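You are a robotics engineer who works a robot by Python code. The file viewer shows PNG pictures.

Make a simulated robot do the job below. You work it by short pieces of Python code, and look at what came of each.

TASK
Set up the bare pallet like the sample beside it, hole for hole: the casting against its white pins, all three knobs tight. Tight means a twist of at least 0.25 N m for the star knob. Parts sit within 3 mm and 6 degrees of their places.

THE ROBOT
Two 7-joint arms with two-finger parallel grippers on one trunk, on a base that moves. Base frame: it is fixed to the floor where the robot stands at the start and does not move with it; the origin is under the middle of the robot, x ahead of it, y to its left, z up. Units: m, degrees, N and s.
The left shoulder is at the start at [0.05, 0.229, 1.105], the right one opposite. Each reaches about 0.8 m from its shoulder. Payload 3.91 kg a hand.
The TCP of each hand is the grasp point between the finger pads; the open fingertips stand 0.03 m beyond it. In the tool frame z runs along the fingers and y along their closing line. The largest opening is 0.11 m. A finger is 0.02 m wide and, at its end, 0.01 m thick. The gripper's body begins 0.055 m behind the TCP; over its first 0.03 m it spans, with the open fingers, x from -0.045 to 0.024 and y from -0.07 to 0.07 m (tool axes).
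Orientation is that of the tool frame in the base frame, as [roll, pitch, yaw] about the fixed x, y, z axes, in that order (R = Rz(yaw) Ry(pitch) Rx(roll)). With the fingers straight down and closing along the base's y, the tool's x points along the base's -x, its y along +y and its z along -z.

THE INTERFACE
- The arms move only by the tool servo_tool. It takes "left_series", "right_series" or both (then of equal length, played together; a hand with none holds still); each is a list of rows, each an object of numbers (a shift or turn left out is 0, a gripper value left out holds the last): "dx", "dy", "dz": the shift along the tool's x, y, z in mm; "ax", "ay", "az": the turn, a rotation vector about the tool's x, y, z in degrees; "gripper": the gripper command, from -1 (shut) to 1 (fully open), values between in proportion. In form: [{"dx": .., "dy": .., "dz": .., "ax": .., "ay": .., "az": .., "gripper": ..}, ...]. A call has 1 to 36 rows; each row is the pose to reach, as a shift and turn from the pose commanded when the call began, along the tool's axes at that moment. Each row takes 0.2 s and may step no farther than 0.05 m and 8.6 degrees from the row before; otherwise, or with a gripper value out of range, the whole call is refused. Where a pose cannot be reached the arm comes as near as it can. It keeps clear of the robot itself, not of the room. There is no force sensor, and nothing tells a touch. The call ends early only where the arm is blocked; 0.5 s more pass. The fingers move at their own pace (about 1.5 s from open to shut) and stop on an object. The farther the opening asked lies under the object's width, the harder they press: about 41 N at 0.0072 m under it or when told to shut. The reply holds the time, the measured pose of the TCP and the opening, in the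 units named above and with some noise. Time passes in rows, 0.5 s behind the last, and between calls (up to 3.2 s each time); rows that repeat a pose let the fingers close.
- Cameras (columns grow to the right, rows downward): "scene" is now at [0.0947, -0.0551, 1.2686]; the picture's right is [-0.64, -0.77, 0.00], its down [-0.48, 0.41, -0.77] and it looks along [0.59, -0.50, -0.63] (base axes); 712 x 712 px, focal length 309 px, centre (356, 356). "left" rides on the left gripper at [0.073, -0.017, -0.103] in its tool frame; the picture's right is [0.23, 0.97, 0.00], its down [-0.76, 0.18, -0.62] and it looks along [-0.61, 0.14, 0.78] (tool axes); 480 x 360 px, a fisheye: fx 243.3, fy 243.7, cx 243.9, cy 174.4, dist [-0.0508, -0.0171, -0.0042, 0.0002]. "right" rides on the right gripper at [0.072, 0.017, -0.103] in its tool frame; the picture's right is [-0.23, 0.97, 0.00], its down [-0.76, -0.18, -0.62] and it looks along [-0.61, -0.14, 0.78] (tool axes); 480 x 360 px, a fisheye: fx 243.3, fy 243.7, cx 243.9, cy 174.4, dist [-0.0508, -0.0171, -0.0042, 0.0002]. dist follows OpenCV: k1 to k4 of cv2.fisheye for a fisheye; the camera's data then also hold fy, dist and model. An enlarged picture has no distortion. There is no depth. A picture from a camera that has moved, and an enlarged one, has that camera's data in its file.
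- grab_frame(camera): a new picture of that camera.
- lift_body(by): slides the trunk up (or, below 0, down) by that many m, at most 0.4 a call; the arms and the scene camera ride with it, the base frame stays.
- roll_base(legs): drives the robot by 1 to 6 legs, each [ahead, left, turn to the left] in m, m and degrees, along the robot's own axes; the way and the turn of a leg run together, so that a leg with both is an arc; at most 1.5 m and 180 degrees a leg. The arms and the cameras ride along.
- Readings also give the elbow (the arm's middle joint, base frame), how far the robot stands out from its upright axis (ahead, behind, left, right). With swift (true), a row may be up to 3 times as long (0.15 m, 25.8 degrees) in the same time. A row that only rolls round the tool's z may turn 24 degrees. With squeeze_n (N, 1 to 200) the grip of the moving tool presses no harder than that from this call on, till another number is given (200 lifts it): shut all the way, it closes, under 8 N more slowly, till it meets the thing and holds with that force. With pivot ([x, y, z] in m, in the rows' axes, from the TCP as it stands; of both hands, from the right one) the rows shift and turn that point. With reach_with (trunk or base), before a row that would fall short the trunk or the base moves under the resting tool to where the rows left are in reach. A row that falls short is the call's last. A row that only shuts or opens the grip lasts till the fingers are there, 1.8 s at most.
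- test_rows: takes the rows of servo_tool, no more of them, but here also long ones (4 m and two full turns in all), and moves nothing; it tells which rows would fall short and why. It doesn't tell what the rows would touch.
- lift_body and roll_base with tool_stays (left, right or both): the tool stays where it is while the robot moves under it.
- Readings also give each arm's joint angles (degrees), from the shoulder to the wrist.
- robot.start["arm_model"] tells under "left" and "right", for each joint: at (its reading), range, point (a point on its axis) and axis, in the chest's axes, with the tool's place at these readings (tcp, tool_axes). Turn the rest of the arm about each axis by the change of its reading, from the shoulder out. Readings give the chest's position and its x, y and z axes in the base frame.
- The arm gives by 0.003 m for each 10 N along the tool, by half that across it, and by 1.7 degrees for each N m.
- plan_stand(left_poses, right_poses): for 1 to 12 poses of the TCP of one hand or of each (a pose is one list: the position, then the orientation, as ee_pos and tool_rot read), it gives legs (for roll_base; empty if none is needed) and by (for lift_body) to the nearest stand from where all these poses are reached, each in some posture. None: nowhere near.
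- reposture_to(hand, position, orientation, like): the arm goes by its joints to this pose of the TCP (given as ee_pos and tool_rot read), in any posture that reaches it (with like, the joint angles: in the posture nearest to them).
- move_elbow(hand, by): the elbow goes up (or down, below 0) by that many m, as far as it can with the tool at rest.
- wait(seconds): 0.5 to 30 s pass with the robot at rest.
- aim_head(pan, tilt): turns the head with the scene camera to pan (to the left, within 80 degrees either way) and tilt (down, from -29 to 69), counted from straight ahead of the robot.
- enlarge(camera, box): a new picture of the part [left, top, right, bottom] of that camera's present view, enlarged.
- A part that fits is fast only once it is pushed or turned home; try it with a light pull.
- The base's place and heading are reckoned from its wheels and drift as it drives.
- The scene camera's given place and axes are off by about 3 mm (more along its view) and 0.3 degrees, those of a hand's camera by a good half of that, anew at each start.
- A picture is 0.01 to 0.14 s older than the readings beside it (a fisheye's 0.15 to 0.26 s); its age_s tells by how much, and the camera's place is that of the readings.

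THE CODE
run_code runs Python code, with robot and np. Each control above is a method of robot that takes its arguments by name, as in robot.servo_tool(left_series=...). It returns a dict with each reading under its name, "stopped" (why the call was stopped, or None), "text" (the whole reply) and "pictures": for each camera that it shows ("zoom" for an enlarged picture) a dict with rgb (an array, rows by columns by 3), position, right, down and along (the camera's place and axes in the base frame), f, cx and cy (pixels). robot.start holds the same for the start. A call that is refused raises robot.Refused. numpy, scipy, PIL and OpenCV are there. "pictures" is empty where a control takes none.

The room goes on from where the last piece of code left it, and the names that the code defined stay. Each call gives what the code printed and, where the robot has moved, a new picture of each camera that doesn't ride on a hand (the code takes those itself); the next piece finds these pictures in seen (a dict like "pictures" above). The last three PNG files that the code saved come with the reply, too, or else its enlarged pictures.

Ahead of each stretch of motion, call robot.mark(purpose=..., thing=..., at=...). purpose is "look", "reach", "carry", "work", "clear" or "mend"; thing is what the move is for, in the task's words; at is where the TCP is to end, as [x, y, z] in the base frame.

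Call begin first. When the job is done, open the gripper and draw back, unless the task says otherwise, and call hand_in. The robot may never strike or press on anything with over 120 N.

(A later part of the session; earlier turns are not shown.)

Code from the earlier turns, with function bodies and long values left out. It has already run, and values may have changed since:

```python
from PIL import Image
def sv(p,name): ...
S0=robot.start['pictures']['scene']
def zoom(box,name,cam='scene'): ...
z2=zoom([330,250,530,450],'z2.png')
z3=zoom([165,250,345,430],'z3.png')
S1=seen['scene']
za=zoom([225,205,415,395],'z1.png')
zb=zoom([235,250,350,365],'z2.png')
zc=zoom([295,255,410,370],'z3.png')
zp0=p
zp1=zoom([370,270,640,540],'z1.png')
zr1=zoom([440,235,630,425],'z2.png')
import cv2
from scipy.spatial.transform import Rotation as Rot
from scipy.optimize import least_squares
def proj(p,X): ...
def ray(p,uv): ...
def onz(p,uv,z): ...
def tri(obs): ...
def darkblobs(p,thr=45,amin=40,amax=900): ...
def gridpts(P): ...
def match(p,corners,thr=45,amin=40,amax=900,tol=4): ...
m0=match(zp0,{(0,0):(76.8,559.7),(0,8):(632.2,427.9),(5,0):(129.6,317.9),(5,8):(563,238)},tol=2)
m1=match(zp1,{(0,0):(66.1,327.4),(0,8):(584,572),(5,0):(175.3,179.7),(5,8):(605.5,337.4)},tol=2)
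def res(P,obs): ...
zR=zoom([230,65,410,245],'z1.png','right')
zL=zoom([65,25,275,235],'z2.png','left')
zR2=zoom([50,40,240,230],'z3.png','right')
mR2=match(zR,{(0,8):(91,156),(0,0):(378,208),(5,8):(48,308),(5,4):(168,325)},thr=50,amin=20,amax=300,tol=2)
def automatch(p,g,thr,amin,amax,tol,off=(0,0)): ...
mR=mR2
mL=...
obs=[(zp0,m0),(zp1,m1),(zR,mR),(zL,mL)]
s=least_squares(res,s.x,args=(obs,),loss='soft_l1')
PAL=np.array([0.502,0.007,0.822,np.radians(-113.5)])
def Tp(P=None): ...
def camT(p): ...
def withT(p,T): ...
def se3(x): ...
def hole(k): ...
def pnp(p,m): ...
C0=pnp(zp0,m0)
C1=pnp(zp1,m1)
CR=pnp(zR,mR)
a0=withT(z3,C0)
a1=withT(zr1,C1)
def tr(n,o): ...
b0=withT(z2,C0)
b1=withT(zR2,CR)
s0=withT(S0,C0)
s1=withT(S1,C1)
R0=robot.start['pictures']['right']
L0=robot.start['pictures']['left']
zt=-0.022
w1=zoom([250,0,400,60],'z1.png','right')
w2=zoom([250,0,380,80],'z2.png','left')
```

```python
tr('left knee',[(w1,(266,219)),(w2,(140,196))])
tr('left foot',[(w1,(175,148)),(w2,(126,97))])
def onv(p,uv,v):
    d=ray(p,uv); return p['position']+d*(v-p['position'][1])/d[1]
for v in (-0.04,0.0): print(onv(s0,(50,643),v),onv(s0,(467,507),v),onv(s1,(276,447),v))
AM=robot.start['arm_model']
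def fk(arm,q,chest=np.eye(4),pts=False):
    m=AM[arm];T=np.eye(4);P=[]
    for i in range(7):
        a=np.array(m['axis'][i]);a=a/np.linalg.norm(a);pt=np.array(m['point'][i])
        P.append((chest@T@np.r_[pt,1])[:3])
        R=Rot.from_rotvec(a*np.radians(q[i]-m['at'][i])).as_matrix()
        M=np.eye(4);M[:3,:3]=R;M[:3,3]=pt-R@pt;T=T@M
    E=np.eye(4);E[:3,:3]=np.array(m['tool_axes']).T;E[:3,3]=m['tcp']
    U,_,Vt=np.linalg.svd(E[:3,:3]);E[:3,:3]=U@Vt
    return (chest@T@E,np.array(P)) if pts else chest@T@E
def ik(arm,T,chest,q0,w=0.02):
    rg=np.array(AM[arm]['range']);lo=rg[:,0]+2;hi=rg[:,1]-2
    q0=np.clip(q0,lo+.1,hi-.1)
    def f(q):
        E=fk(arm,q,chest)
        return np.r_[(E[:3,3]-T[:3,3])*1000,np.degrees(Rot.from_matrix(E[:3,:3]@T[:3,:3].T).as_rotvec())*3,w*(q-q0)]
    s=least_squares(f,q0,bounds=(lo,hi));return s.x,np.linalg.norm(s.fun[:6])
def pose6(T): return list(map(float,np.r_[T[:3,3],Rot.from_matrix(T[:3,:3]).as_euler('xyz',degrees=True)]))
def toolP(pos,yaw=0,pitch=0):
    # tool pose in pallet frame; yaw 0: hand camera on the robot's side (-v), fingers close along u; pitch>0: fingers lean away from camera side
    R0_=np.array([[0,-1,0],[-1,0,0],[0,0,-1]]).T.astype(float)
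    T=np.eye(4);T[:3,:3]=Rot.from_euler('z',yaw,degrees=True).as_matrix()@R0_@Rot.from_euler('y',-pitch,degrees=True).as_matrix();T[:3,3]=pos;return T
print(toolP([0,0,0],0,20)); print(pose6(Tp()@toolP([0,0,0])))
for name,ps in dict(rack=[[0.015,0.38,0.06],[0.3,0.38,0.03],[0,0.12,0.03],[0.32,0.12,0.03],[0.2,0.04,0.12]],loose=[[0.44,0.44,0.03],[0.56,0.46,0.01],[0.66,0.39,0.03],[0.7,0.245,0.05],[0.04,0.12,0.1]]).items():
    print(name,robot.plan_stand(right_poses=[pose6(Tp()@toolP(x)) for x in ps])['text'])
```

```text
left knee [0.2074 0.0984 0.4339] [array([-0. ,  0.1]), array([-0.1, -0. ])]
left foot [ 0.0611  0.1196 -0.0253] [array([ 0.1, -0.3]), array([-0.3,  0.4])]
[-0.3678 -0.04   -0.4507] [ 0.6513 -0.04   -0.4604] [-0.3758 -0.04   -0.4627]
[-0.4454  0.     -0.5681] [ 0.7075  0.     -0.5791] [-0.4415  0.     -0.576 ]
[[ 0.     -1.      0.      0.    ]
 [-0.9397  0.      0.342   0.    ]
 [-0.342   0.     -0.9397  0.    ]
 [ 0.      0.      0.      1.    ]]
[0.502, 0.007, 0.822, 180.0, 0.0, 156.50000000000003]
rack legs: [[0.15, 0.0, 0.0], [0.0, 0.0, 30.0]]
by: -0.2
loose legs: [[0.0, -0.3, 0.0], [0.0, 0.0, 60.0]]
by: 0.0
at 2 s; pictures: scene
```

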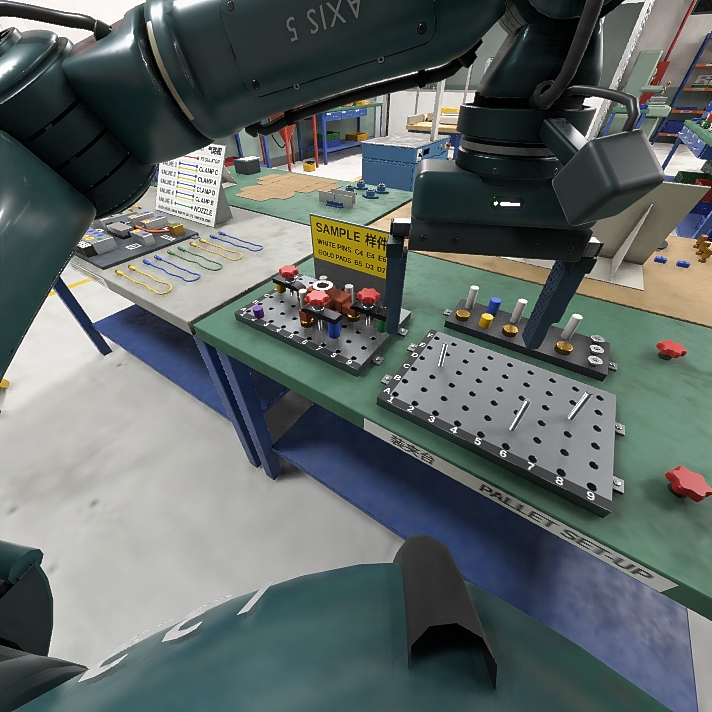

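```python
r1=withT(w1,CR)
for v in (-0.04,-0.02,0.0,0.02): print(v,onv(s0,(260,575),v),onv(s0,(467,507),v),onv(r1,(5,386),v),onv(r1,(280,442),v))
def standT(u,v,hd,z):
    T=np.eye(4);T[:3,:3]=Rot.from_euler('z',90+hd,degrees=True).as_matrix();T[:3,3]=[u,v,z-0.822];return T
qR0=np.array(AM['right']['at'])
def stand_from_sh(us,vs,hd,z):
    T=standT(0,0,hd,z);sh=T[:3,:3]@[0.05,-0.229,0];T[0,3]=us-sh[0];T[1,3]=vs-sh[1];return T
tg=dict(pin1=(0.015,0.38,0.05),pin3=(0.245,0.38,0.05),pad1=(0.015,0.33,0.03),pin1u=(0.015,0.38,0.11),A2=(0.04,0,0.035),B5=(0.16,0.04,0.032),B7=(0.24,0.04,0.05),B7u=(0.24,0.04,0.14),D9=(0.32,0.12,0.04),D1=(0,0.12,0.04))
for us,vs,hd,z in [(0.2,-0.17,23.5,1.105),(0.2,-0.17,23.5,1.17),(0.28,-0.135,35,1.17),(0.22,-0.15,35,1.17)]:
    ch=stand_from_sh(us,vs,hd,z);print(us,vs,hd,z,'base',ch[:2,3])
    for n,x in tg.items():
        q,e=ik('right',toolP(x,0),ch,np.array([30,70,30,90,-40,90,-90.]));E,P=fk('right',q,ch,True)
        print('  ',n,q.round(0),round(e,1),P[3].round(2))
```

```text
-0.04 [ 0.0683 -0.04   -0.4579] [ 0.6513 -0.04   -0.4604] [ 0.3616 -0.04   -0.3396] [-0.1507 -0.04   -0.3593]
-0.02 [ 0.0581 -0.02   -0.5171] [ 0.6794 -0.02   -0.5197] [ 0.3532 -0.02   -0.4687] [-0.2425 -0.02   -0.4916]
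0.0 [ 0.0479  0.     -0.5763] [ 0.7075  0.     -0.5791] [ 0.3447  0.     -0.5979] [-0.3344  0.     -0.6239]
0.02 [ 0.0377  0.02   -0.6355] [ 0.7356  0.02   -0.6384] [ 0.3362  0.02   -0.727 ] [-0.4262  0.02   -0.7562]
0.2 -0.17 23.5 1.105 base [ 0.0099 -0.3072]
   pin1 [  73.   22.  -54.   43. -122.   98. -143.] 0.0 [0.18 0.13 0.21]
   pin3 [  61.   50.  -41.   58. -120.  101. -159.] 0.0 [0.33 0.1  0.19]
   pad1 [  64.   29.  -51.   65. -122.  101. -132.] 0.0 [0.22 0.12 0.17]
   pin1u [  79.   23.  -54.   44. -121.  104. -142.] 0.0 [0.18 0.14 0.24]
   A2 [-61. 145.  45. 141. -95.  55. -58.] 0.0 [0.26 0.11 0.4 ]
   B5 [  12.   69.  -22.  142. -108.  102. -100.] 9.8 [ 0.45 -0.02  0.17]
   B7 [  14.  113.  -37.  142.  -90.   60. -116.] 12.5 [ 0.47 -0.06  0.39]
   B7u [  34.  117.  -33.  142.  -70.   77. -122.] 12.1 [ 0.48 -0.11  0.4 ]
   D9 [  17.  115.  -46.  125.  -83.   55. -138.] 0.0 [ 0.47 -0.08  0.4 ]
   D1 [  48.   37.  -50.  116. -116.  113.  -94.] 0.0 [0.28 0.08 0.12]
0.2 -0.17 23.5 1.17 base [ 0.0099 -0.3072]
   pin1 [  69.   20.  -54.   38. -124.   90. -145.] 0.0 [0.17 0.12 0.25]
   pin3 [  55.   48.  -41.   54. -121.   93. -161.] 0.0 [0.33 0.09 0.24]
   pad1 [  59.   27.  -52.   60. -124.   94. -134.] 0.0 [0.22 0.11 0.21]
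   pin1u [  73.   22.  -54.   43. -122.   97. -143.] 0.0 [0.18 0.13 0.27]
   A2 [  26.   40.  -53.  136. -132.  111.  -84.] 0.0 [0.33 0.01 0.13]
   B5 [   0.   66.  -25.  140. -124.   93. -102.] 0.0 [ 0.45 -0.04  0.22]
   B7 [  -0.  105.  -37.  141. -111.   55. -103.] 0.0 [ 0.47 -0.03  0.42]
   B7u [  20.  115.  -37.  142.  -83.   64. -119.] 14.8 [ 0.47 -0.08  0.46]
   D9 [   3.  109.  -42.  121.  -93.   47. -132.] 0.0 [ 0.47 -0.04  0.44]
   D1 [  40.   36.  -51.  113. -126.  107.  -99.] 0.0 [0.28 0.06 0.16]
0.28 -0.135 35 1.17 base [ 0.1211 -0.3073]
   pin1 [  68.   23.  -53.   39. -124.   90. -136.] 0.0 [0.21 0.15 0.25]
   pin3 [  44.   55.  -34.   68. -118.   94. -145.] 0.0 [0.4  0.12 0.23]
   pad1 [  58.   29.  -51.   59. -125.   94. -125.] 0.0 [0.25 0.14 0.21]
   pin1u [  72.   25.  -52.   44. -123.   98. -134.] 0.0 [0.22 0.16 0.27]
   A2 [  32.   32.  -57.  128. -132.  112.  -71.] 0.0 [0.31 0.08 0.12]
   B5 [  10.   55.  -35.  140. -128.  103.  -85.] 0.0 [0.46 0.05 0.17]
   B7 [ -12.   83.  -17.  142. -113.   79.  -91.] 19.4 [0.53 0.05 0.3 ]
   B7u [  8.  93. -15. 142. -85.  86. -94.] 37.7 [0.52 0.06 0.36]
   D9 [   3.  110.  -46.  132. -103.   46. -106.] 0.0 [0.52 0.04 0.44]
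   D1 [  43.   32.  -52.  107. -126.  107.  -89.] 0.0 [0.29 0.11 0.16]
0.22 -0.15 35 1.17 base [ 0.0611 -0.3223]
   pin1 [  64.   31.  -49.   45. -124.   92. -140.] 0.0 [0.2  0.14 0.24]
   pin3 [  42.   59.  -32.   63. -117.   93. -154.] 0.0 [0.36 0.1  0.24]
   pad1 [  54.   36.  -47.   64. -124.   94. -129.] 0.0 [0.24 0.13 0.21]
   pin1u [  69.   33.  -49.   50. -123.   99. -138.] 0.0 [0.2  0.15 0.26]
   A2 [  23.   42.  -49.  136. -131.  110.  -77.] 0.0 [0.32 0.05 0.13]
   B5 [ -10.   71.  -18.  142. -123.   88.  -91.] 0.7 [0.46 0.02 0.24]
   B7 [   4.  110.  -47.  142. -109.   48.  -96.] 12.2 [0.46 0.03 0.44]
   B7u [  21.  122.  -44.  142.  -76.   58. -117.] 30.0 [ 0.47 -0.03  0.5 ]
   D9 [   8.  117.  -57.  126.  -94.   36. -123.] 0.0 [0.46 0.01 0.47]
   D1 [  36.   41.  -45.  114. -125.  106.  -93.] 0.0 [0.29 0.09 0.16]
at 2 s; pictures: none, as the robot has not moved
```

```python
for i in range(4):
    r=robot.grab_frame(camera='right');p=r['pictures']['right'];print(list(r.keys()) if i==0 else '',p['position'],p['right'],r.get('right_ee_pos'))
for q4 in (2,10,20,30,40,130,140,144):
    q=qR0.copy();q[3]=q4;E,P=fk('right',q,pts=True);print(q4,np.linalg.norm(P[5]-P[1]).round(4),end='; ')
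print()
tg=dict(pin1=(0.015,0.38,0.065),pin3=(0.245,0.38,0.065),pad1=(0.015,0.33,0.03),wash3=(0.302,0.38,0.035),pin1u=(0.015,0.38,0.13),A2=(0.04,0,0.035),A2u=(0.04,0,0.1),B5=(0.16,0.04,0.032),B5u=(0.16,0.04,0.1),B7=(0.24,0.04,0.05),B7u=(0.24,0.04,0.12),D9=(0.32,0.12,0.04),D1=(0,0.12,0.04))
for us,vs,hd,z in [(0.17,-0.175,35,1.2)]:
    ch=stand_from_sh(us,vs,hd,z);print(us,vs,hd,z,'base',ch[:2,3])
    for n,x in tg.items():
        q,e=ik('right',toolP(x,-40),ch,np.array([30,70,-30,90,-100,90,-90.]));E,P=fk('right',q,ch,True)
        print('  ',n,q.round(0),round(e,1),P[3].round(2))
    # same poses seen from the present stand
    now=np.eye(4);now[:3,3]=[0,0,1.1045]
    print(robot.plan_stand(right_poses=[pose6(now@np.linalg.inv(ch)@toolP(x,-40)) for x in list(tg.values())[:12]])['text'])
print(robot.test_rows(left_series=[dict(dx=30,dy=150),dict(dx=60,dy=300,dz=-20)])['text'])
```

```text
['stopped', 'text', 'taken', 'pictures'] [ 0.188  -0.3086  1.2751] [0.2269 0.9739 0.0015] None
 [ 0.188  -0.3086  1.2751] [0.2269 0.9739 0.0015] None
 [ 0.188  -0.3086  1.2751] [0.2269 0.9739 0.0015] None
 [ 0.188  -0.3086  1.2751] [0.2269 0.9739 0.0015] None
2 0.6106; 10 0.6112; 20 0.6077; 30 0.5996; 40 0.5869; 130 0.2942; 140 0.2464; 144 0.2268; 
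0.17 -0.175 35 1.2 base [ 0.0111 -0.3473]
   pin1 [  64.   34.  -49.   38. -123.   88. -108.] 0.0 [0.16 0.12 0.27]
   pin3 [  49.   59.  -39.   48. -114.   87. -125.] 0.0 [0.31 0.09 0.28]
   pad1 [  52.   40.  -47.   59. -122.   89.  -97.] 0.0 [0.21 0.1  0.24]
   wash3 [  47.   60.  -38.   37. -112.   82. -135.] 0.0 [0.31 0.08 0.28]
   pin1u [  69.   37.  -48.   45. -122.   97. -105.] 0.0 [0.17 0.12 0.3 ]
   A2 [  14.   55.  -44.  136. -132.   97.  -44.] 0.0 [0.34 0.01 0.2 ]
   A2u [  23.   57.  -41.  142. -119.  106.  -39.] 1.1 [0.33 0.04 0.22]
   B5 [  11.   92.  -52.  136. -121.   61.  -52.] 0.0 [0.42 0.01 0.38]
   B5u [  23.  101.  -52.  142. -106.   65.  -56.] 2.9 [ 0.43 -0.    0.42]
   B7 [  23.  110.  -73.  136. -115.   44.  -65.] 0.0 [ 0.43 -0.03  0.46]
   B7u [ 35. 121. -71. 142. -98.  52. -76.] 0.4 [ 0.44 -0.08  0.5 ]
   D9 [ 25. 111. -75. 115. -90.  39. -98.] 0.0 [ 0.43 -0.03  0.46]
   D1 [  30.   50.  -43.  113. -124.   97.  -60.] 0.0 [0.29 0.05 0.2 ]
legs: [[0.15, 0.0, 0.0], [0.0, 0.0, -15.0]]
by: 0.1
every row is in reach
at 2 s; pictures: scene
```

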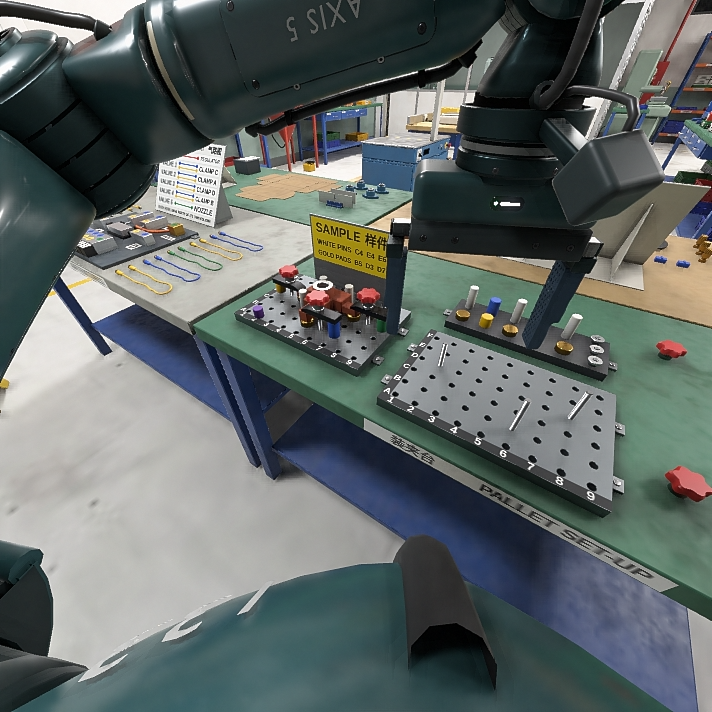

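```python
def row(T0,T1,g=None):
    D=np.linalg.inv(T0)@T1;rv=np.degrees(Rot.from_matrix(D[:3,:3]).as_rotvec())
    d=dict(dx=D[0,3]*1e3,dy=D[1,3]*1e3,dz=D[2,3]*1e3,ax=rv[0],ay=rv[1],az=rv[2]);d={k:float(round(v,3)) for k,v in d.items()}
    if g is not None:d['gripper']=float(g)
    return d
def T6(pos,rot):
    T=np.eye(4);T[:3,:3]=Rot.from_euler('xyz',rot,degrees=True).as_matrix();T[:3,3]=pos;return T
TR=T6(robot.start['right_ee_pos'],robot.start['right_tool_rot'])
for us,vs,hd,z in [(0.17,-0.175,35,1.2),(0.17,-0.16,23.5,1.2)]:
  ch=stand_from_sh(us,vs,hd,z);print(us,vs,hd,z)
  for n,x in tg.items():
    T=now@np.linalg.inv(ch)@toolP(x,-40)
    print(n,robot.plan_stand(right_poses=[pose6(T)])['text'].replace('\n',' '),'|',robot.test_rows(right_series=[row(TR,T)])['text'].replace('\n',' '))
```

```text
0.17 -0.175 35 1.2
pin1 legs: [[0.15, 0.0, 0.0]] by: 0.0 | right hand would fall short: row 1 (row 1: joint 1, 2 at its end (1 is at the shoulder); short by 0.065 m and 10.0 degrees; another posture of the arm reaches the last pose; with reach_with the robot looks for a place from which the rows are in reach)
pin3 legs: [[0.075, -0.075, 0.0]] by: 0.0 | right hand would fall short: row 1 (row 1: joint 1 at its end (1 is at the shoulder); short by 0.022 m and 3.0 degrees; another posture of the arm reaches the last pose; with reach_with the robot looks for a place from which the rows are in reach)
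pad1 legs: [[0.075, 0.0, 0.0]] by: 0.0 | right hand would fall short: row 1 (row 1: joint 1, 2 at its end (1 is at the shoulder); short by 0.054 m and 8.0 degrees; another posture of the arm reaches the last pose; with reach_with the robot looks for a place from which the rows are in reach)
wash3 legs: [[0.075, -0.075, 0.0]] by: 0.0 | every row is in reach
pin1u legs: [[0.075, -0.075, 0.0]] by: 0.0 | right hand would fall short: row 1 (row 1: joint 1, 2 at its end (1 is at the shoulder); short by 0.03 m and 5.0 degrees; another posture of the arm reaches the last pose; with reach_with the robot looks for a place from which the rows are in reach)
A2 legs: [] by: 0.0 | right hand would fall short: row 1 (row 1: joint 4 at its end (1 is at the shoulder); short by 0.211 m and 37.0 degrees; another posture of the arm reaches the last pose; with reach_with the robot looks for a place from which the rows are in reach)
A2u legs: [] by: 0.0 | right hand would fall short: row 1 (row 1: joint 4 at its end (1 is at the shoulder); short by 0.148 m and 31.0 degrees; another posture of the arm reaches the last pose; with reach_with the robot looks for a place from which the rows are in reach)
B5 legs: [] by: 0.0 | right hand would fall short: row 1 (row 1: joint 4 at its end (1 is at the shoulder); short by 0.184 m and 33.0 degrees; another posture of the arm reaches the last pose; with reach_with the robot looks for a place from which the rows are in reach)
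B5u legs: [] by: 0.0 | right hand would fall short: row 1 (row 1: joint 4 at its end (1 is at the shoulder); short by 0.125 m and 27.0 degrees; another posture of the arm reaches the last pose; with reach_with the robot looks for a place from which the rows are in reach)
B7 legs: [] by: 0.0 | right hand would fall short: row 1 (row 1: joint 4 at its end (1 is at the shoulder); short by 0.171 m and 31.0 degrees; another posture of the arm reaches the last pose; with reach_with the robot looks for a place from which the rows are in reach)
B7u legs: [] by: 0.0 | right hand would fall short: row 1 (row 1: joint 4 at its end (1 is at the shoulder); short by 0.105 m and 23.0 degrees; another posture of the arm reaches the last pose; with reach_with the robot looks for a place from which the rows are in reach)
D9 legs: [] by: 0.0 | every row is in reach
D1 legs: [] by: 0.0 | every row is in reach
0.17 -0.16 23.5 1.2
pin1 legs: [[0.075, 0.0, 0.0]] by: -0.1 | right hand would fall short: row 1 (row 1: joint 1, 2 at its end (1 is at the shoulder); short by 0.087 m and 11.0 degrees; another posture of the arm reaches the last pose; with reach_with the robot looks for a place from which the rows are in reach)
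pin3 legs: [[0.075, -0.075, 0.0]] by: 0.0 | right hand would fall short: row 1 (row 1: joint 1 at its end (1 is at the shoulder); short by 0.022 m and 3.0 degrees; another posture of the arm reaches the last pose; with reach_with the robot looks for a place from which the rows are in reach)
pad1 legs: [[0.075, 0.0, 0.0]] by: 0.0 | right hand would fall short: row 1 (row 1: joint 1, 2 at its end (1 is at the shoulder); short by 0.079 m and 10.0 degrees; another posture of the arm reaches the last pose; with reach_with the robot looks for a place from which the rows are in reach)
wash3 legs: [[0.075, -0.075, 0.0]] by: 0.0 | right hand would fall short: row 1 (row 1: joint 1 at its end (1 is at the shoulder); short by 0.046 m and 5.0 degrees; another posture of the arm reaches the last pose; with reach_with the robot looks for a place from which the rows are in reach)
pin1u legs: [[0.075, 0.0, 0.0]] by: 0.0 | right hand would fall short: row 1 (row 1: joint 1, 2 at its end (1 is at the shoulder); short by 0.054 m and 7.0 degrees; another posture of the arm reaches the last pose; with reach_with the robot looks for a place from which the rows are in reach)
A2 legs: [] by: 0.0 | right hand would fall short: row 1 (row 1: joint 4 at its end (1 is at the shoulder); short by 0.255 m and 37.0 degrees; another posture of the arm reaches the last pose; with reach_with the robot looks for a place from which the rows are in reach)
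A2u legs: [] by: 0.1 | right hand would fall short: row 1 (row 1: joint 4 at its end (1 is at the shoulder); short by 0.199 m and 34.0 degrees; the last pose is in reach with the trunk moved by 0.05 m; with reach_with the robot looks for a place from which the rows are in reach)
B5 legs: [] by: 0.0 | right hand would fall short: row 1 (row 1: joint 4 at its end (1 is at the shoulder); short by 0.219 m and 33.0 degrees; another posture of the arm reaches the last pose; with reach_with the robot looks for a place from which the rows are in reach)
B5u legs: [] by: 0.1 | right hand would fall short: row 1 (row 1: joint 4 at its end (1 is at the shoulder); short by 0.159 m and 29.0 degrees; the last pose is in reach with the trunk moved by 0.05 m; with reach_with the robot looks for a place from which the rows are in reach)
B7 legs: [] by: 0.0 | right hand would fall short: row 1 (row 1: joint 4 at its end (1 is at the shoulder); short by 0.19 m and 30.0 degrees; another posture of the arm reaches the last pose; with reach_with the robot looks for a place from which the rows are in reach)
B7u legs: [] by: 0.1 | right hand would fall short: row 1 (row 1: joint 4 at its end (1 is at the shoulder); short by 0.125 m and 24.0 degrees; the last pose is in reach with the trunk moved by 0.05 m; with reach_with the robot looks for a place from which the rows are in reach)
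D9 legs: [] by: 0.0 | every row is in reach
D1 legs: [] by: 0.0 | right hand would fall short: row 1 (row 1: joint 1, 2 at its end (1 is at the shoulder); short by 0.024 m and 3.0 degrees; another posture of the arm reaches the last pose; with reach_with the robot looks for a place from which the rows are in reach)
at 2 s; pictures: scene
```

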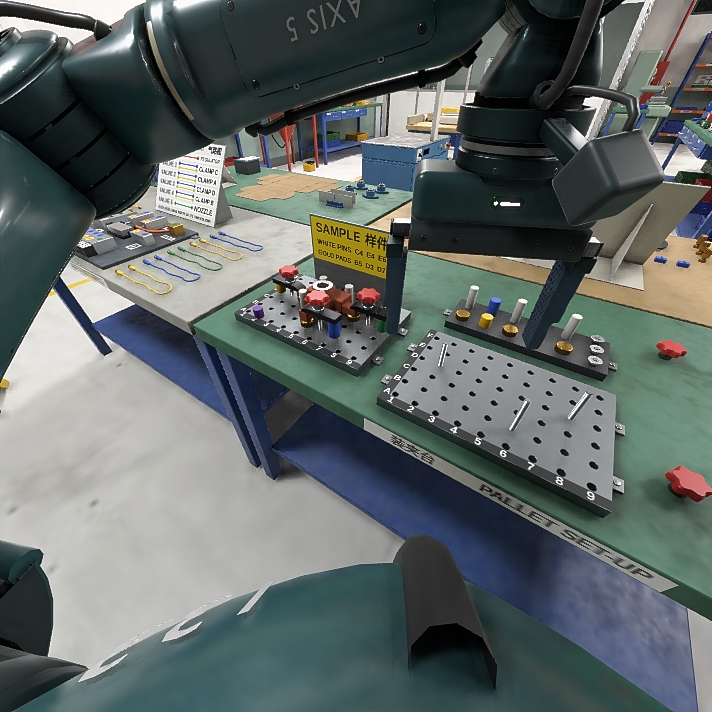

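```python
def ease(n):
    t=np.arange(1,n+1)/n; return t*t*(3-2*t)
robot.mark(purpose='clear',thing='left hand out of the way of the pallet',at=[0.29,0.262,1.137])
r=robot.servo_tool(left_series=[dict(dx=float(60*e),dy=float(300*e),dz=float(-20*e)) for e in ease(10)]);print(r['stopped'],r['left_ee_pos'])
robot.mark(purpose='reach',thing='gold pad in the rack',at=[0.50,-0.11,1.265])
r=robot.lift_body(by=0.095);print(r['stopped'],r['chest position'])
r=robot.roll_base(legs=[[0.195,0.138,11.5]]);print(r['stopped'])
r=robot.aim_head(pan=-50,tilt=48);print(r['text'])
```

```text
None [0.2892, 0.2617, 1.1355]
None [0.0005, 0.0019, 1.1987]
None
time_s: 9.5
left_ee_pos: [0.4102, 0.4681, 1.2306]
left_tool_rot: [-180.0, 0.0, -168.8]
left_opening: 0.1101
left_joint angles: [124.2, 65.2, -80.4, 122.8, -53.2, 114.2, -112.9]
left_elbow: [0.2431, 0.683, 1.2838]
right_ee_pos: [0.4943, -0.1116, 1.2669]
right_tool_rot: [180.0, 0.0, -168.7]
right_opening: 0.11
right_joint angles: [10.7, 117.7, 29.4, 118.8, -44.3, 107.3, -139.1]
right_elbow: [0.3115, -0.3271, 1.3511]
trunk travel left (down, up): [-0.42, 0.083]
robot x, y, heading: [0.1742, 0.1579, 10.8]
stands out: [0.335, 0.295, 0.566, 0.573]
chest position: [0.1765, 0.1554, 1.2005]
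chest axes: [[0.9811, 0.1933, 0.0], [-0.1933, 0.9811, 0.0], [0.0, 0.0, 1.0]]
head pan, tilt: [-49.9, 47.9]
at 10 s; pictures: scene
```

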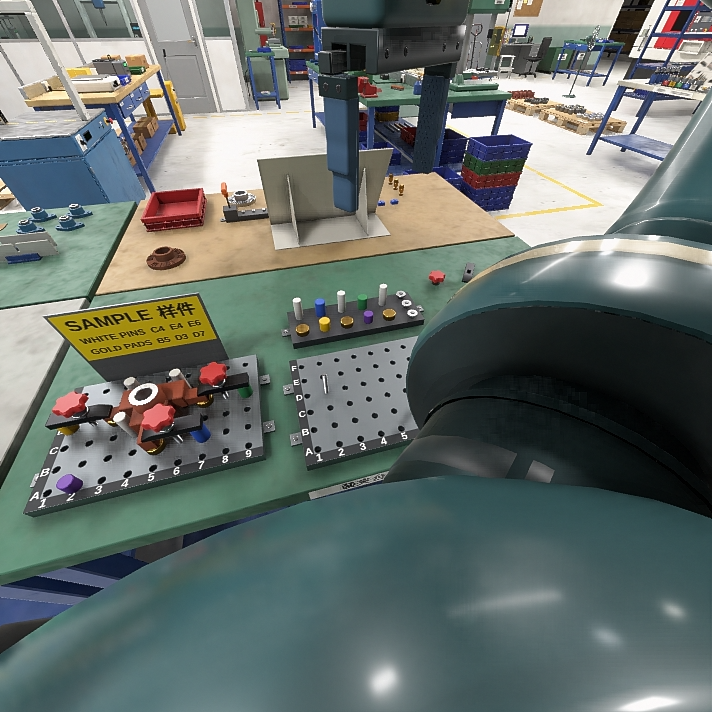

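```python
S2=seen['scene']
zs2=zoom([20,290,280,550],'z1.png')
zk2=zoom([275,280,435,440],'z2.png')
zp2=zoom([280,335,420,475],'z4.png')
zs2b=zoom([100,345,230,475],'z3.png')
zs2c=zoom([35,360,165,490],'z5.png')
zs2d=zoom([150,335,270,455],'z6.png')
im=Image.fromarray(zs2['rgb']);im.save('a.png');Image.fromarray(zk2['rgb']).save('b.png');Image.fromarray(zs2b['rgb']).save('c.png')
```

```text
at 10 s; pictures: a.png, b.png, c.png
```

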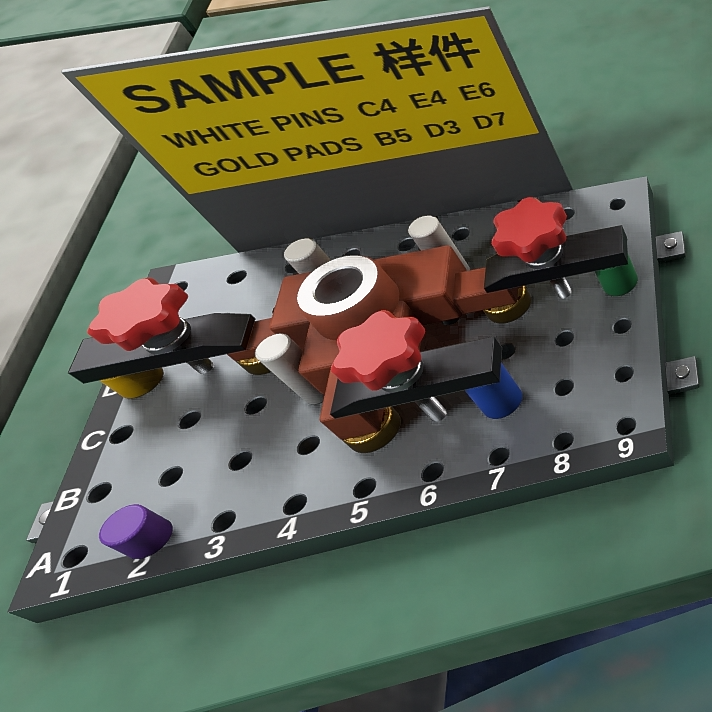

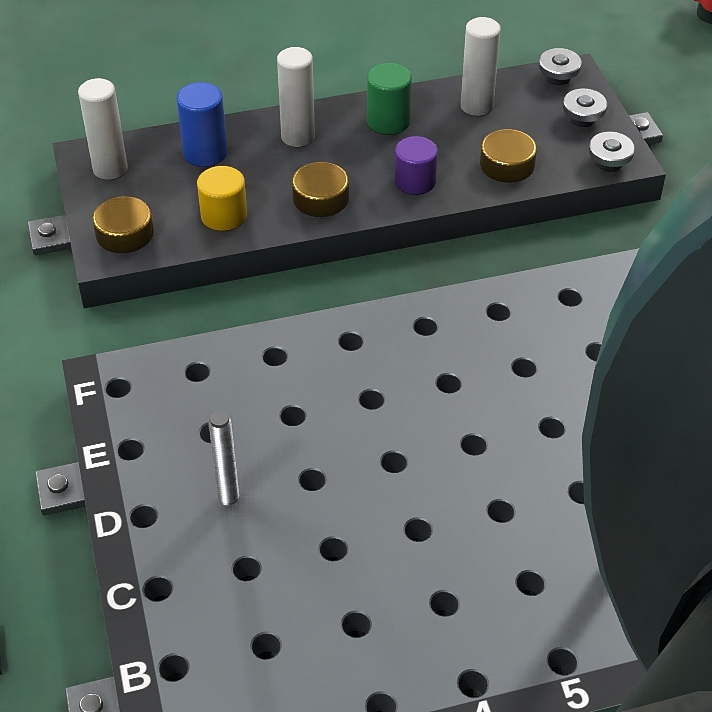

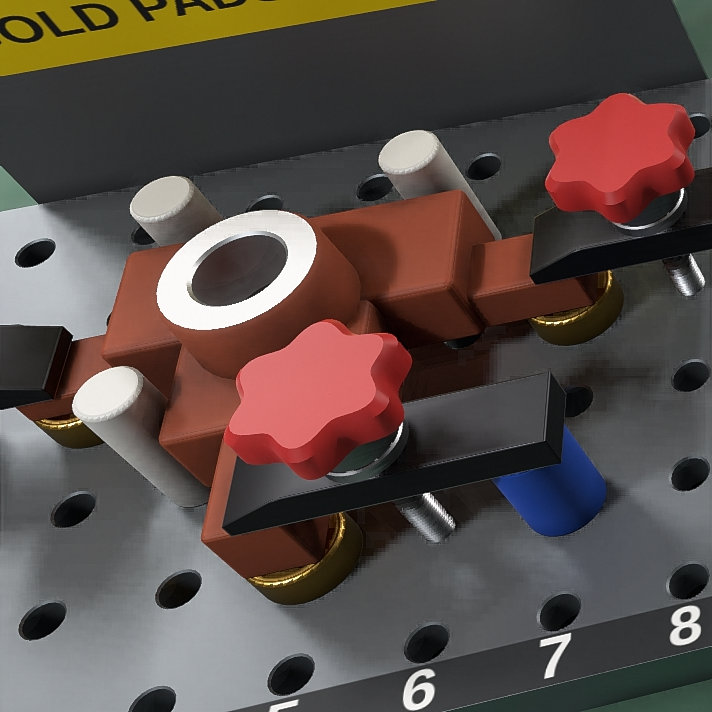

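```python
m2=match(zk2,{(5,0):(118,387),(1,0):(174,668),(5,6):(569,297),(1,4):(529,582)},thr=45,amin=100,amax=1200,tol=2);print(len(m2))
C2=pnp(zk2,m2)
k2=withT(zk2,C2)
tr('pin1',[(k2,(98,89)),(a1,(129,197))])
tr('pin2',[(k2,(295,56)),(a0,(282,231)),(a1,(309,247))])
tr('pin3',[(k2,(483,26)),(a0,(465,205)),(a1,(514,304))])
tr('blue',[(k2,(200,96)),(a1,(209,244))])
tr('green',[(k2,(389,76)),(a0,(383,253))])
tr('yellow',[(k2,(221,181)),(a1,(176,306))])
tr('purple',[(k2,(416,150)),(a0,(392,313))])
tr('pad1',[(k2,(122,215)),(a0,(102,372)),(a1,(85,293))])
tr('pad2',[(k2,(320,180)),(a0,(300,340)),(a1,(262,350))])
tr('pad3',[(k2,(508,146)),(a0,(486,310)),(a1,(465,415))])
tr('w1',[(k2,(612,145)),(a0,(581,307)),(a1,(583,467))])
tr('w2',[(k2,(586,101)),(a0,(569,272)),(a1,(588,426))])
tr('w3',[(k2,(560,59)),(a0,(558,239)),(a1,(593,386))])
tr('rack corner',[(k2,(663,176)),(a0,(630,333)),(a1,(627,525))])
tr('rack corner',[(k2,(81,281)),(a0,(47,431)),(a1,(21,319))])
tr('rack corner bottom',[(k2,(85,306)),(a0,(57,457)),(a1,(16,343))])
tr('stud D2',[(k2,(220,420)),(a0,(65,528)),(withT(zp1,C1),(198,193))])
print('hole dia',np.linalg.norm(onz(k2,(159,670),0)-onz(k2,(189,665),0)))
# sample
def pnp2(p,m,T0):
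    X=[hole(k) for k in m];U=np.array(list(m.values()),float)
    s=least_squares(lambda x:(proj(withT(p,T0@se3(x)),X)-U).ravel(),np.zeros(6),loss='soft_l1',f_scale=0.3)
    print('corr mm',(s.x[:3]*1000).round(1),'deg',np.degrees(s.x[3:]).round(2),'med',np.median(abs(s.fun)).round(2))
    return T0@se3(s.x)
q2=withT(zs2,C2)
for uv in [(75,557),(626,426),(617,204),(236,277)]: print(onz(q2,uv,0))
q1=withT(za,C1)
for uv in [(88,398),(482,574),(555,499),(283,278)]: print(onz(q1,uv,0))
```

```text
28
corr mm [3.4 0.5 4.7] deg [ 0.03 -0.1  -0.17] med 0.05
pin1 [0.0203 0.3638 0.0587] [array([-0.7,  1.1]), array([ 1. , -0.6])]
pin2 [0.1319 0.369  0.0558] [array([-0.8,  0.9]), array([-0.8, -0.4]), array([1.7, 0.3])]
pin3 [0.2439 0.3689 0.056 ] [array([-0.4,  0.4]), array([-0.6, -0.3]), array([1.1, 0.4])]
blue [0.076  0.3671 0.0404] [array([-0.5,  0.8]), array([ 0.8, -0.5])]
green [0.1885 0.3712 0.0292] [array([-0.3,  0.9]), array([ 0.2, -0.8])]
yellow [0.0755 0.3105 0.0248] [array([-0.7,  1.2]), array([ 1.2, -0.6])]
purple [0.1886 0.3147 0.0192] [array([-0.1,  0.4]), array([ 0.1, -0.3])]
pad1 [0.0199 0.3138 0.0108] [array([-0.7,  0.2]), array([-1.5, -0.2]), array([1.6, 0.8])]
pad2 [0.1316 0.3131 0.0112] [array([-0.8,  0.3]), array([-1.4,  0.2]), array([2.2, 0.6])]
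pad3 [0.2439 0.3144 0.0105] [array([-0.7,  0.2]), array([-1.1,  0.3]), array([2.2, 0.4])]
w1 [0.302  0.2983 0.012 ] [array([ 0.1, -0.3]), array([-0.1,  0.2]), array([-0.,  0.])]
w2 [0.3019 0.3391 0.0127] [array([ 0., -0.]), array([0.2, 0.7]), array([ 0.2, -0.8])]
w3 [0.3018 0.3824 0.0126] [array([ 0.2, -0.4]), array([0.1, 0.8]), array([-0.1, -0.5])]
rack corner [ 0.3291  0.2807 -0.0022] [array([ 0.9, -1.2]), array([0.6, 1.1]), array([-1.7, -0.9])]
rack corner [-0.0087  0.2798 -0.0004] [array([-0.8,  0.9]), array([-0.7, -0.1]), array([1.4, 0.1])]
rack corner bottom [-0.0091  0.2795 -0.0194] [array([-0.2,  0.8]), array([ 0.5, -0.3]), array([ 0. , -0.4])]
stud D2 [0.04   0.119  0.0598] [array([-0.5, -0.1]), array([-1.2,  0.5]), array([0.9, 0.3])]
hole dia 0.012709201352538606
[-0.4404  0.0402  0.    ]
[-0.12    0.0403  0.    ]
[-0.1202  0.2408  0.    ]
[-0.4013  0.2411  0.    ]
[-0.4405  0.0407  0.    ]
[-0.1205  0.0406  0.    ]
[-0.121   0.1211  0.    ]
[-0.4413  0.2408  0.    ]
at 10 s; pictures: none, as the robot has not moved
```

```python
def shift(C,d):
    T=C.copy();T[:3,3]+=d;return T
Cs2=shift(C2,[0.4403,-0.0405,0]);Cs1=shift(C1,[0.4405,-0.0406,0]);Cs0=shift(C0,[0.4405,-0.0406,0])
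ms2={(0,0):(75,557),(1,0):(99,492),(2,0):(121,434),(1,1):(170,476),(2,1):(190,419),(0,2):(224,521),(1,2):(240,460),(2,2):(256,405),(0,3):(294,504),(1,3):(308,445),(0,4):(364,488),(0,5):(432,472),(0,6):(498,456),(0,7):(563,441),(0,8):(626,426),(1,7):(564,387),(1,8):(624,374),(2,7):(565,338),(2,8):(622,326),(5,8):(617,204),(5,1):(236,277)}
Cs2=pnp2(zs2,{k:np.array(v)+.5 for k,v in ms2.items()},Cs2)
ms1={(0,0):(88,398),(1,0):(131,371),(2,0):(173,345),(0,2):(173,436),(0,3):(219,456),(0,4):(267,478),(0,5):(317,500),(0,6):(370,524),(0,7):(425,549),(0,8):(482,574),(1,8):(520,536),(2,8):(555,499),(1,7):(464,511),(2,7):(500,477),(5,0):(283,278),(5,1):(323,292),(1,1):(173,389),(1,2):(216,407),(2,1):(215,362)}
Cs1=pnp2(za,{k:np.array(v)+.5 for k,v in ms1.items()},Cs1)
A=withT(zs2,Cs2);B=withT(zs2b,Cs2);Cb=withT(zb,Cs1);Cc=withT(zc,Cs1);Ca=withT(za,Cs1)
tr('pinC4',[(B,(107,394)),(Cb,(421,253))])
tr('pinE4',[(B,(161,199)),(Cb,(547,170))])
tr('pinE6',[(B,(409,153)),(Cc,(335,193))])
tr('boss',[(B,(237,269)),(Cc,(172,187))])
tr('knobB6',[(B,(313,393)),(Cc,(139,253))])
tr('knobD8',[(B,(618,152)),(Cc,(456,239))])
tr('knobD2',[(A,(134,309)),(Cb,(331,119))])
tr('clampB heel near top',[(B,(545,441)),(Cc,(247,404))])
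tr('clampB heel far top',[(B,(549,373)),(Cc,(289,367))])
tr('clampB heel near bot',[(B,(562,462)),(Cc,(249,432))])
tr('clampB nose near bot',[(B,(236,538)),(Cc,(38,356))])
tr('clampB nose near top',[(B,(224,529)),(Cc,(37,337))])
tr('clampD8 nose near bot',[(B,(538,284)),(Cc,(341,334))])
tr('clampD2 heel near top',[(A,(68,373)),(Cb,(231,177))])
tr('clampD2 nose far top',[(A,(249,314)),(Cb,(441,233))])
tr('lugB left front top',[(B,(202,540)),(Cc,(23,340))])
tr('body R front top',[(B,(451,285)),(Cc,(290,291))])
tr('body R back top',[(B,(463,190)),(Cc,(347,241))])
tr('body L back top',[(B,(131,253)),(Cc,(74,204))])
tr('stem L front top',[(B,(160,439)),(Cc,(55,268))])
tr('stem R back top',[(B,(368,301)),(Cc,(229,268))])
tr('lugR front L top',[(B,(471,291)),(Cc,(295,319))])
tr('purple',[(A,(127,527)),(Cb,(141,359))])
```

```text
corr mm [-1.1 -0.1  1.3] deg [ 0.02 -0.   -0.07] med 0.25
corr mm [-0.8 -0.6  0.3] deg [-0.03  0.03  0.02] med 0.22
pinC4 [0.1206 0.0792 0.0586] [array([ 0.8, -0.9]), array([-0.8,  0.2])]
pinE4 [0.1207 0.1586 0.059 ] [array([ 0.7, -0.8]), array([-0.8,  0.3])]
pinE6 [0.2007 0.1585 0.0588] [array([ 0.6, -0.7]), array([-0.7,  0.3])]
boss [0.1598 0.1078 0.0725] [array([ 0.4, -0.4]), array([-0.4,  0.1])]
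knobB6 [0.2025 0.0362 0.0934] [array([ 1.3, -1.6]), array([-1.5,  0.5])]
knobD8 [0.2819 0.1155 0.0855] [array([ 1.6, -2.2]), array([-2.3,  1. ])]
knobD2 [0.0446 0.1154 0.0788] [array([ 0.3, -0.3]), array([-0.5,  0.1])]
clampB heel near top [0.2529 0.0285 0.0546] [array([-0.3,  0.4]), array([ 0.4, -0.1])]
clampB heel far top [0.2531 0.0531 0.0559] [array([ 0.1, -0.1]), array([-0.1,  0. ])]
clampB heel near bot [0.2547 0.0262 0.0447] [array([-0.,  0.]), array([ 0., -0.])]
clampB nose near bot [0.1569 0.0282 0.039 ] [array([-1.5,  1.8]), array([ 1.6, -0.5])]
clampB nose near top [0.1591 0.026  0.0492] [array([-0.1,  0.1]), array([ 0.1, -0. ])]
clampD8 nose near bot [0.2383 0.1076 0.0344] [array([-0.4,  0.5]), array([ 0.5, -0.2])]
clampD2 heel near top [-0.0163  0.1096  0.0375] [array([ 0.4, -0.4]), array([-0.6,  0.1])]
clampD2 nose far top [0.0745 0.1405 0.024 ] [array([ 0.1, -0.1]), array([-0.1,  0. ])]
lugB left front top [0.1501 0.0276 0.0437] [array([ 0., -0.]), array([-0.,  0.])]
body R front top [0.2148 0.1063 0.0457] [array([ 1.3, -1.6]), array([-1.6,  0.6])]
body R back top [0.2159 0.1448 0.0489] [array([-0.1,  0.1]), array([ 0.1, -0. ])]
body L back top [0.0971 0.139  0.0387] [array([-24.7,  39.3]), array([ 30.7, -16.6])]
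stem L front top [0.1352 0.0636 0.0508] [array([ 1.3, -1.5]), array([-1.3,  0.4])]
stem R back top [0.1902 0.1022 0.0499] [array([-0.5,  0.6]), array([ 0.6, -0.2])]
lugR front L top [0.213  0.1142 0.029 ] [array([-2. ,  2.7]), array([ 2.6, -1. ])]
purple [ 0.0487 -0.0062  0.0308] [array([ 0.4, -0.4]), array([-0.6,  0.1])]
at 10 s; pictures: none, as the robot has not moved
```

```python
corrS=np.linalg.inv(np.linalg.inv(Tp())@camT(zp1))@C1
TP=camT(zk2)@corrS@np.linalg.inv(C2)
print(TP,np.degrees(Rot.from_matrix(TP[:3,:3]).as_euler('xyz')))
PAL_old=PAL.copy()
PAL=np.r_[TP[:3,3],Rot.from_matrix(TP[:3,:3]).as_euler('xyz')[2]];print(PAL)
H0=robot.grab_frame(camera='right')['pictures']['right'];sv(H0,'h0.png')
H0z=zoom([250,20,400,170],'h0z.png','right')
H0r=dict(r)
T=Tp()@toolP([0.13,0.2,0.15],-40)
robot.mark(purpose='reach',thing='gold pad in the rack',at=pose6(T)[:3])
r=robot.reposture_to(hand='right',position=pose6(T)[:3],orientation=pose6(T)[3:],like=[45,60,-40,105,-110,100,-70])
print(r['text']);print(pose6(T))
H1=robot.grab_frame(camera='right')['pictures']['right'];sv(H1,'h1.png')
```

```text
[[-0.4034  0.915   0.0002  0.5031]
 [-0.915  -0.4034  0.0005  0.0082]
 [ 0.0005  0.      1.      0.8224]
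 [ 0.      0.      0.      1.    ]] [   0.0019   -0.0307 -113.7909]
[ 0.5031  0.0082  0.8224 -1.986 ]
time_s: 12.0
left_ee_pos: [0.41, 0.468, 1.2306]
left_tool_rot: [-180.0, 0.1, -168.8]
left_opening: 0.1101
left_joint angles: [124.1, 65.2, -80.4, 122.9, -53.3, 114.1, -112.9]
left_elbow: [0.2431, 0.683, 1.2838]
right_ee_pos: [0.633, -0.1904, 0.9716]
right_tool_rot: [-180.0, 0.0, 116.3]
right_opening: 0.11
right_joint angles: [33.1, 79.6, -34.1, 108.3, -98.4, 92.3, -81.2]
right_elbow: [0.3743, -0.3427, 1.1527]
trunk travel left (down, up): [-0.42, 0.083]
robot x, y, heading: [0.1742, 0.1579, 10.8]
stands out: [0.453, 0.295, 0.566, 0.596]
chest position: [0.1753, 0.1571, 1.2008]
chest axes: [[0.9811, 0.1932, 0.0003], [-0.1932, 0.9811, 0.0], [-0.0002, 0.0, 1.0]]
head pan, tilt: [-49.9, 47.9]
[0.633679188009747, -0.1913874776428906, 0.9723637874467969, 180.0, 0.0, 116.20908404275082]
at 12 s; pictures: scene, h0.png, h0z.png, h1.png
```

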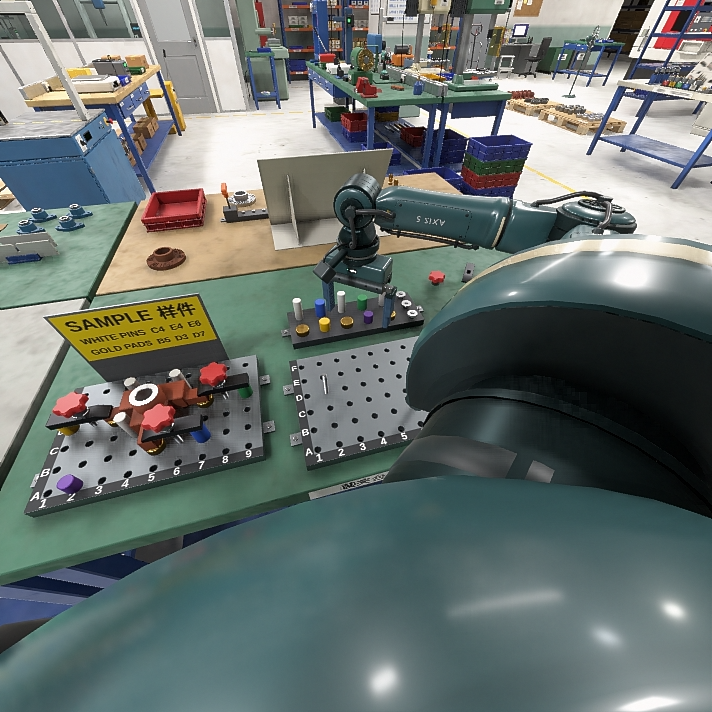

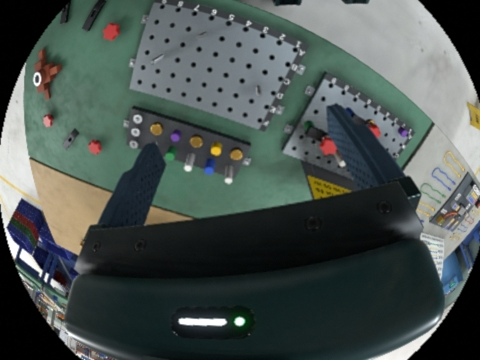

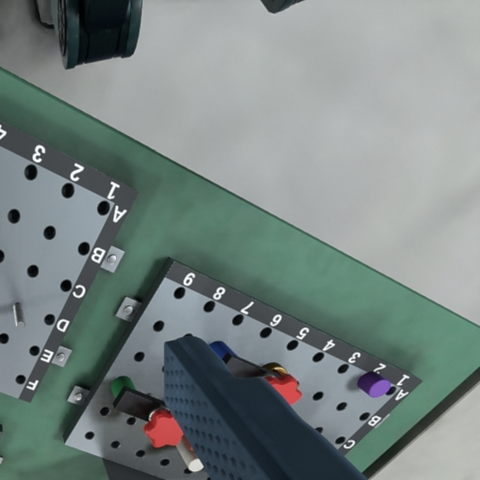

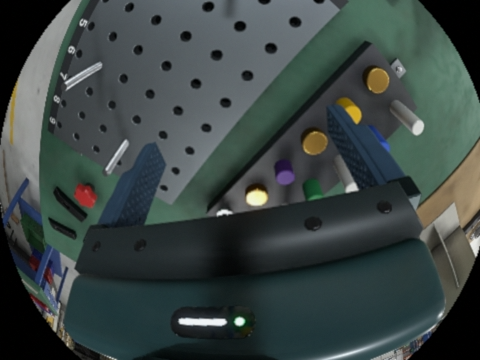

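```python
def sample(p,X):
    uv=proj(p,X.reshape(-1,3)).reshape(X.shape[:-1]+(2,)).astype(np.float32)-0.5
    front=((X-p['position'])@p['along'])>0
    uv[~front]=-100
    return cv2.remap(p['rgb'].astype(np.uint8),uv[...,0],uv[...,1],cv2.INTER_CUBIC,borderValue=(255,0,255))
def ortho(p,c,half,res=0.00025,half2=None):
    half2=half2 or half
    a=np.arange(-half,half+res/2,res);b=np.arange(-half2,half2+res/2,res)
    U,V=np.meshgrid(c[0]+a,c[1]-b);X=np.stack([U,V,np.full_like(U,c[2])],-1)
    return sample(p,X),X
def findhole(p,c,search=0.006):
    im,X=ortho(p,c,0.0105+search,0.00025)
    g=im.astype(float).mean(2)
    bad=(im[...,0]>250)&(im[...,1]<5)
    n=g.shape[0];yy,xx=np.mgrid[:n,:n]
    k=int(0.0100/0.00025);a=np.hypot(*np.mgrid[-k:k+1,-k:k+1])*0.25
    tpl=np.clip((a-6.1)/1.0+.5,0,1).astype(np.float32)
    sc=cv2.matchTemplate(g.astype(np.float32),tpl,cv2.TM_CCOEFF_NORMED);_,mx,_,loc=cv2.minMaxLoc(sc)
    if mx<0.88: return None
    cx,cy=loc[0]+k,loc[1]+k
    if bad[np.hypot(xx-cx,yy-cy)<k].any(): return None
    from scipy.ndimage import map_coordinates
    for it in range(2):
        th=np.linspace(0,2*np.pi,48,endpoint=False);rr=np.arange(12,38,0.25)
        pr=map_coordinates(g,[cy+np.outer(np.sin(th),rr),cx+np.outer(np.cos(th),rr)],order=1)
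        lo=np.median(pr[:,:12]);hi=np.median(pr[:,-12:],axis=1);
        if np.median(hi)-lo<15: return None
        lv=(lo+hi)/2;R=[]
        for i in range(48):
            j=np.where(pr[i]<lv[i])[0]
            if len(j)==0 or j[-1]>=len(rr)-1: R.append(np.nan);continue
            j=j[-1];R.append(rr[j]+0.25*(lv[i]-pr[i,j])/(pr[i,j+1]-pr[i,j]))
        R=np.array(R);ok=np.isfinite(R)
        if ok.sum()<46: return None
        A_=np.c_[np.ones(48),np.cos(th),np.sin(th)][ok];co=np.linalg.lstsq(A_,R[ok],rcond=None)[0]
        rms=np.std(A_@co-R[ok])*0.25;cx+=co[1];cy+=co[2]
    if rms>0.3 or not 5.3<co[0]*0.25<7: return None
    return np.array([X[0,0,0]+cx*0.00025,X[0,0,1]-cy*0.00025,c[2]]),co[0]*0.25,rms
def holes_in(p,C,search=0.005,maxd=0.6):
    q=withT(p,C);m={};rad=[]
    for r_ in range(6):
        for c_ in range(9):
            X=hole((r_,c_));uv=proj(q,X)[0]
            if not(3<uv[0]<p['rgb'].shape[1]-3 and 3<uv[1]<p['rgb'].shape[0]-3) or np.linalg.norm(X-C[:3,3])>maxd: continue
            f=findhole(q,X,search)
            if f: m[(r_,c_)]=proj(q,f[0])[0];rad.append(f[1])
    return m,rad
CORR=np.eye(4)
def camP(p): return np.linalg.inv(Tp())@camT(p)@CORR
def locate(p,C=None):
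    C=camP(p) if C is None else C
    m,rad=holes_in(p,C);C2_=pnp2(p,m,C);m,rad=holes_in(p,C2_,0.002);C2_=pnp2(p,m,C);print('n',len(m),'r',np.median(rad).round(2));return C2_,m
Ch0,mh0=locate(H0);Ch1,mh1=locate(H1)
H1z=zoom([120,0,300,180],'h1z.png','right');Ch1z,mh1z=locate(H1z)
print(Ch1,Ch1z)
im,_=ortho(withT(H1,Ch1),(0.15,0.22,0.0),0.2,0.0005);Image.fromarray(im).save('o.png')
```

```text
corr mm [ 1.5 -0.2 -3.1] deg [-0.07  0.38  0.12] med 0.05
corr mm [ 1.4 -0.2 -3.1] deg [-0.07  0.38  0.12] med 0.05
n 37 r 5.74
corr mm [ 1.2  0.9 -2.5] deg [ 0.18  0.13 -0.05] med 0.05
corr mm [ 1.2  0.9 -2.5] deg [ 0.18  0.13 -0.05] med 0.05
n 26 r 5.82
corr mm [ 0.6 -0.1 -2. ] deg [ 0.04  0.2  -0.04] med 0.06
corr mm [ 0.6 -0.1 -2. ] deg [ 0.04  0.2  -0.04] med 0.06
n 24 r 6.09
[[-0.6035  0.6246  0.4956  0.0676]
 [ 0.7974  0.4723  0.3756  0.1555]
 [ 0.0005  0.6219 -0.7831  0.2552]
 [ 0.      0.      0.      1.    ]] [[-0.6039  0.6236  0.4964  0.0675]
 [ 0.797   0.4713  0.3777  0.1546]
 [ 0.0016  0.6237 -0.7816  0.2542]
 [ 0.      0.      0.      1.    ]]
at 12 s; pictures: h1z.png, o.png
```

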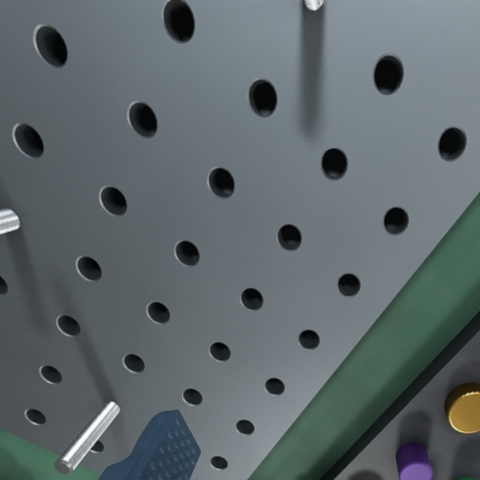

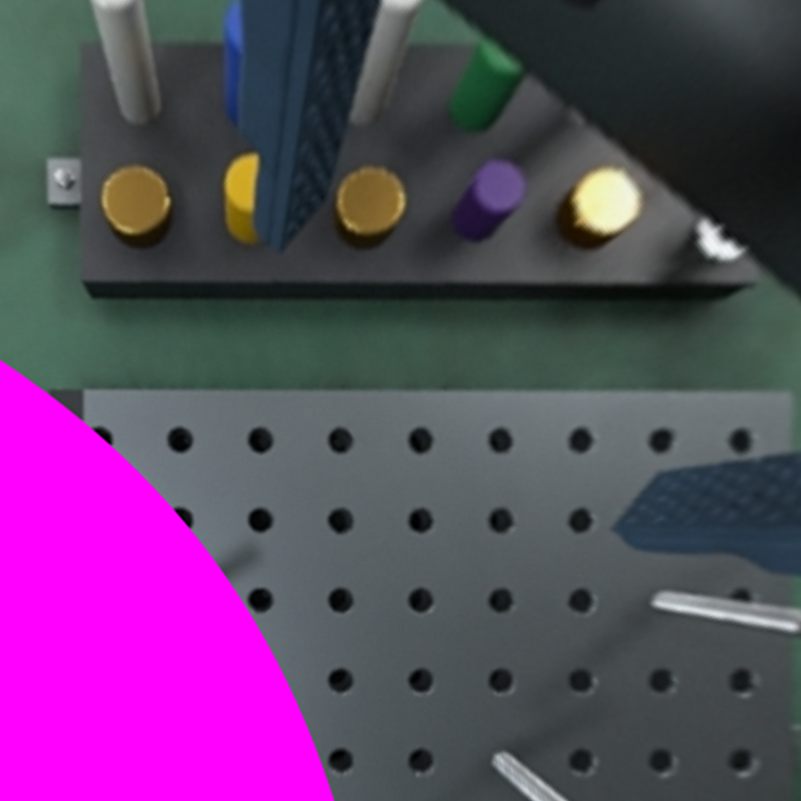

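```python
def zat(X,C,raw,half,name=None,cam='right'):
    uv=proj(withT(raw,C),X)[0];W,Hh=raw['rgb'].shape[1],raw['rgb'].shape[0]
    x0=int(np.clip(uv[0]-half,0,W-2*half));y0=int(np.clip(uv[1]-half,0,Hh-2*half))
    r=robot.enlarge(camera=cam,box=[x0,y0,x0+2*half,y0+2*half]);p=r['pictures']['zoom']
    if name: sv(p,name)
    return p
zh=zat([0.1,0.18,0],Ch1z,H1,30,'z1.png');print(zh['f'],zh['rgb'].shape)
zq=zat([0.132,0.314,0.005],Ch1z,H1,35,'z2.png')
zq1=zat([0.02,0.314,0.005],Ch1z,H1,35)
zq3=zat([0.244,0.314,0.005],Ch1z,H1,35)
zq4=zat([0.188,0.314,0.005],Ch1z,H1,35)
def mosaic(ims,name):
    Image.fromarray(np.hstack(ims)).save(name)
def orth_marked(p,C,c,half=0.02,res=0.0001,radii=()):
    im,X=ortho(withT(p,C),c,half,res);im=im.copy();n=im.shape[0]//2
    for r_ in radii: cv2.circle(im,(n,n),int(round(r_/res)),(255,0,0),1,cv2.LINE_AA)
    cv2.drawMarker(im,(n,n),(255,0,0),cv2.MARKER_CROSS,14,1);return im
mosaic([orth_marked(zh,Ch1z,(0.12,0.2,0),radii=[0.007]),orth_marked(zq1,Ch1z,(0.02,0.314,0.0105),radii=[0.015]),orth_marked(zq,Ch1z,(0.132,0.314,0.0105),radii=[0.015]),orth_marked(zq3,Ch1z,(0.244,0.314,0.0105),radii=[0.015])],'o.png')
```

```text
1362.5 (480, 480, 3)
at 12 s; pictures: z1.png, z2.png, o.png
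```

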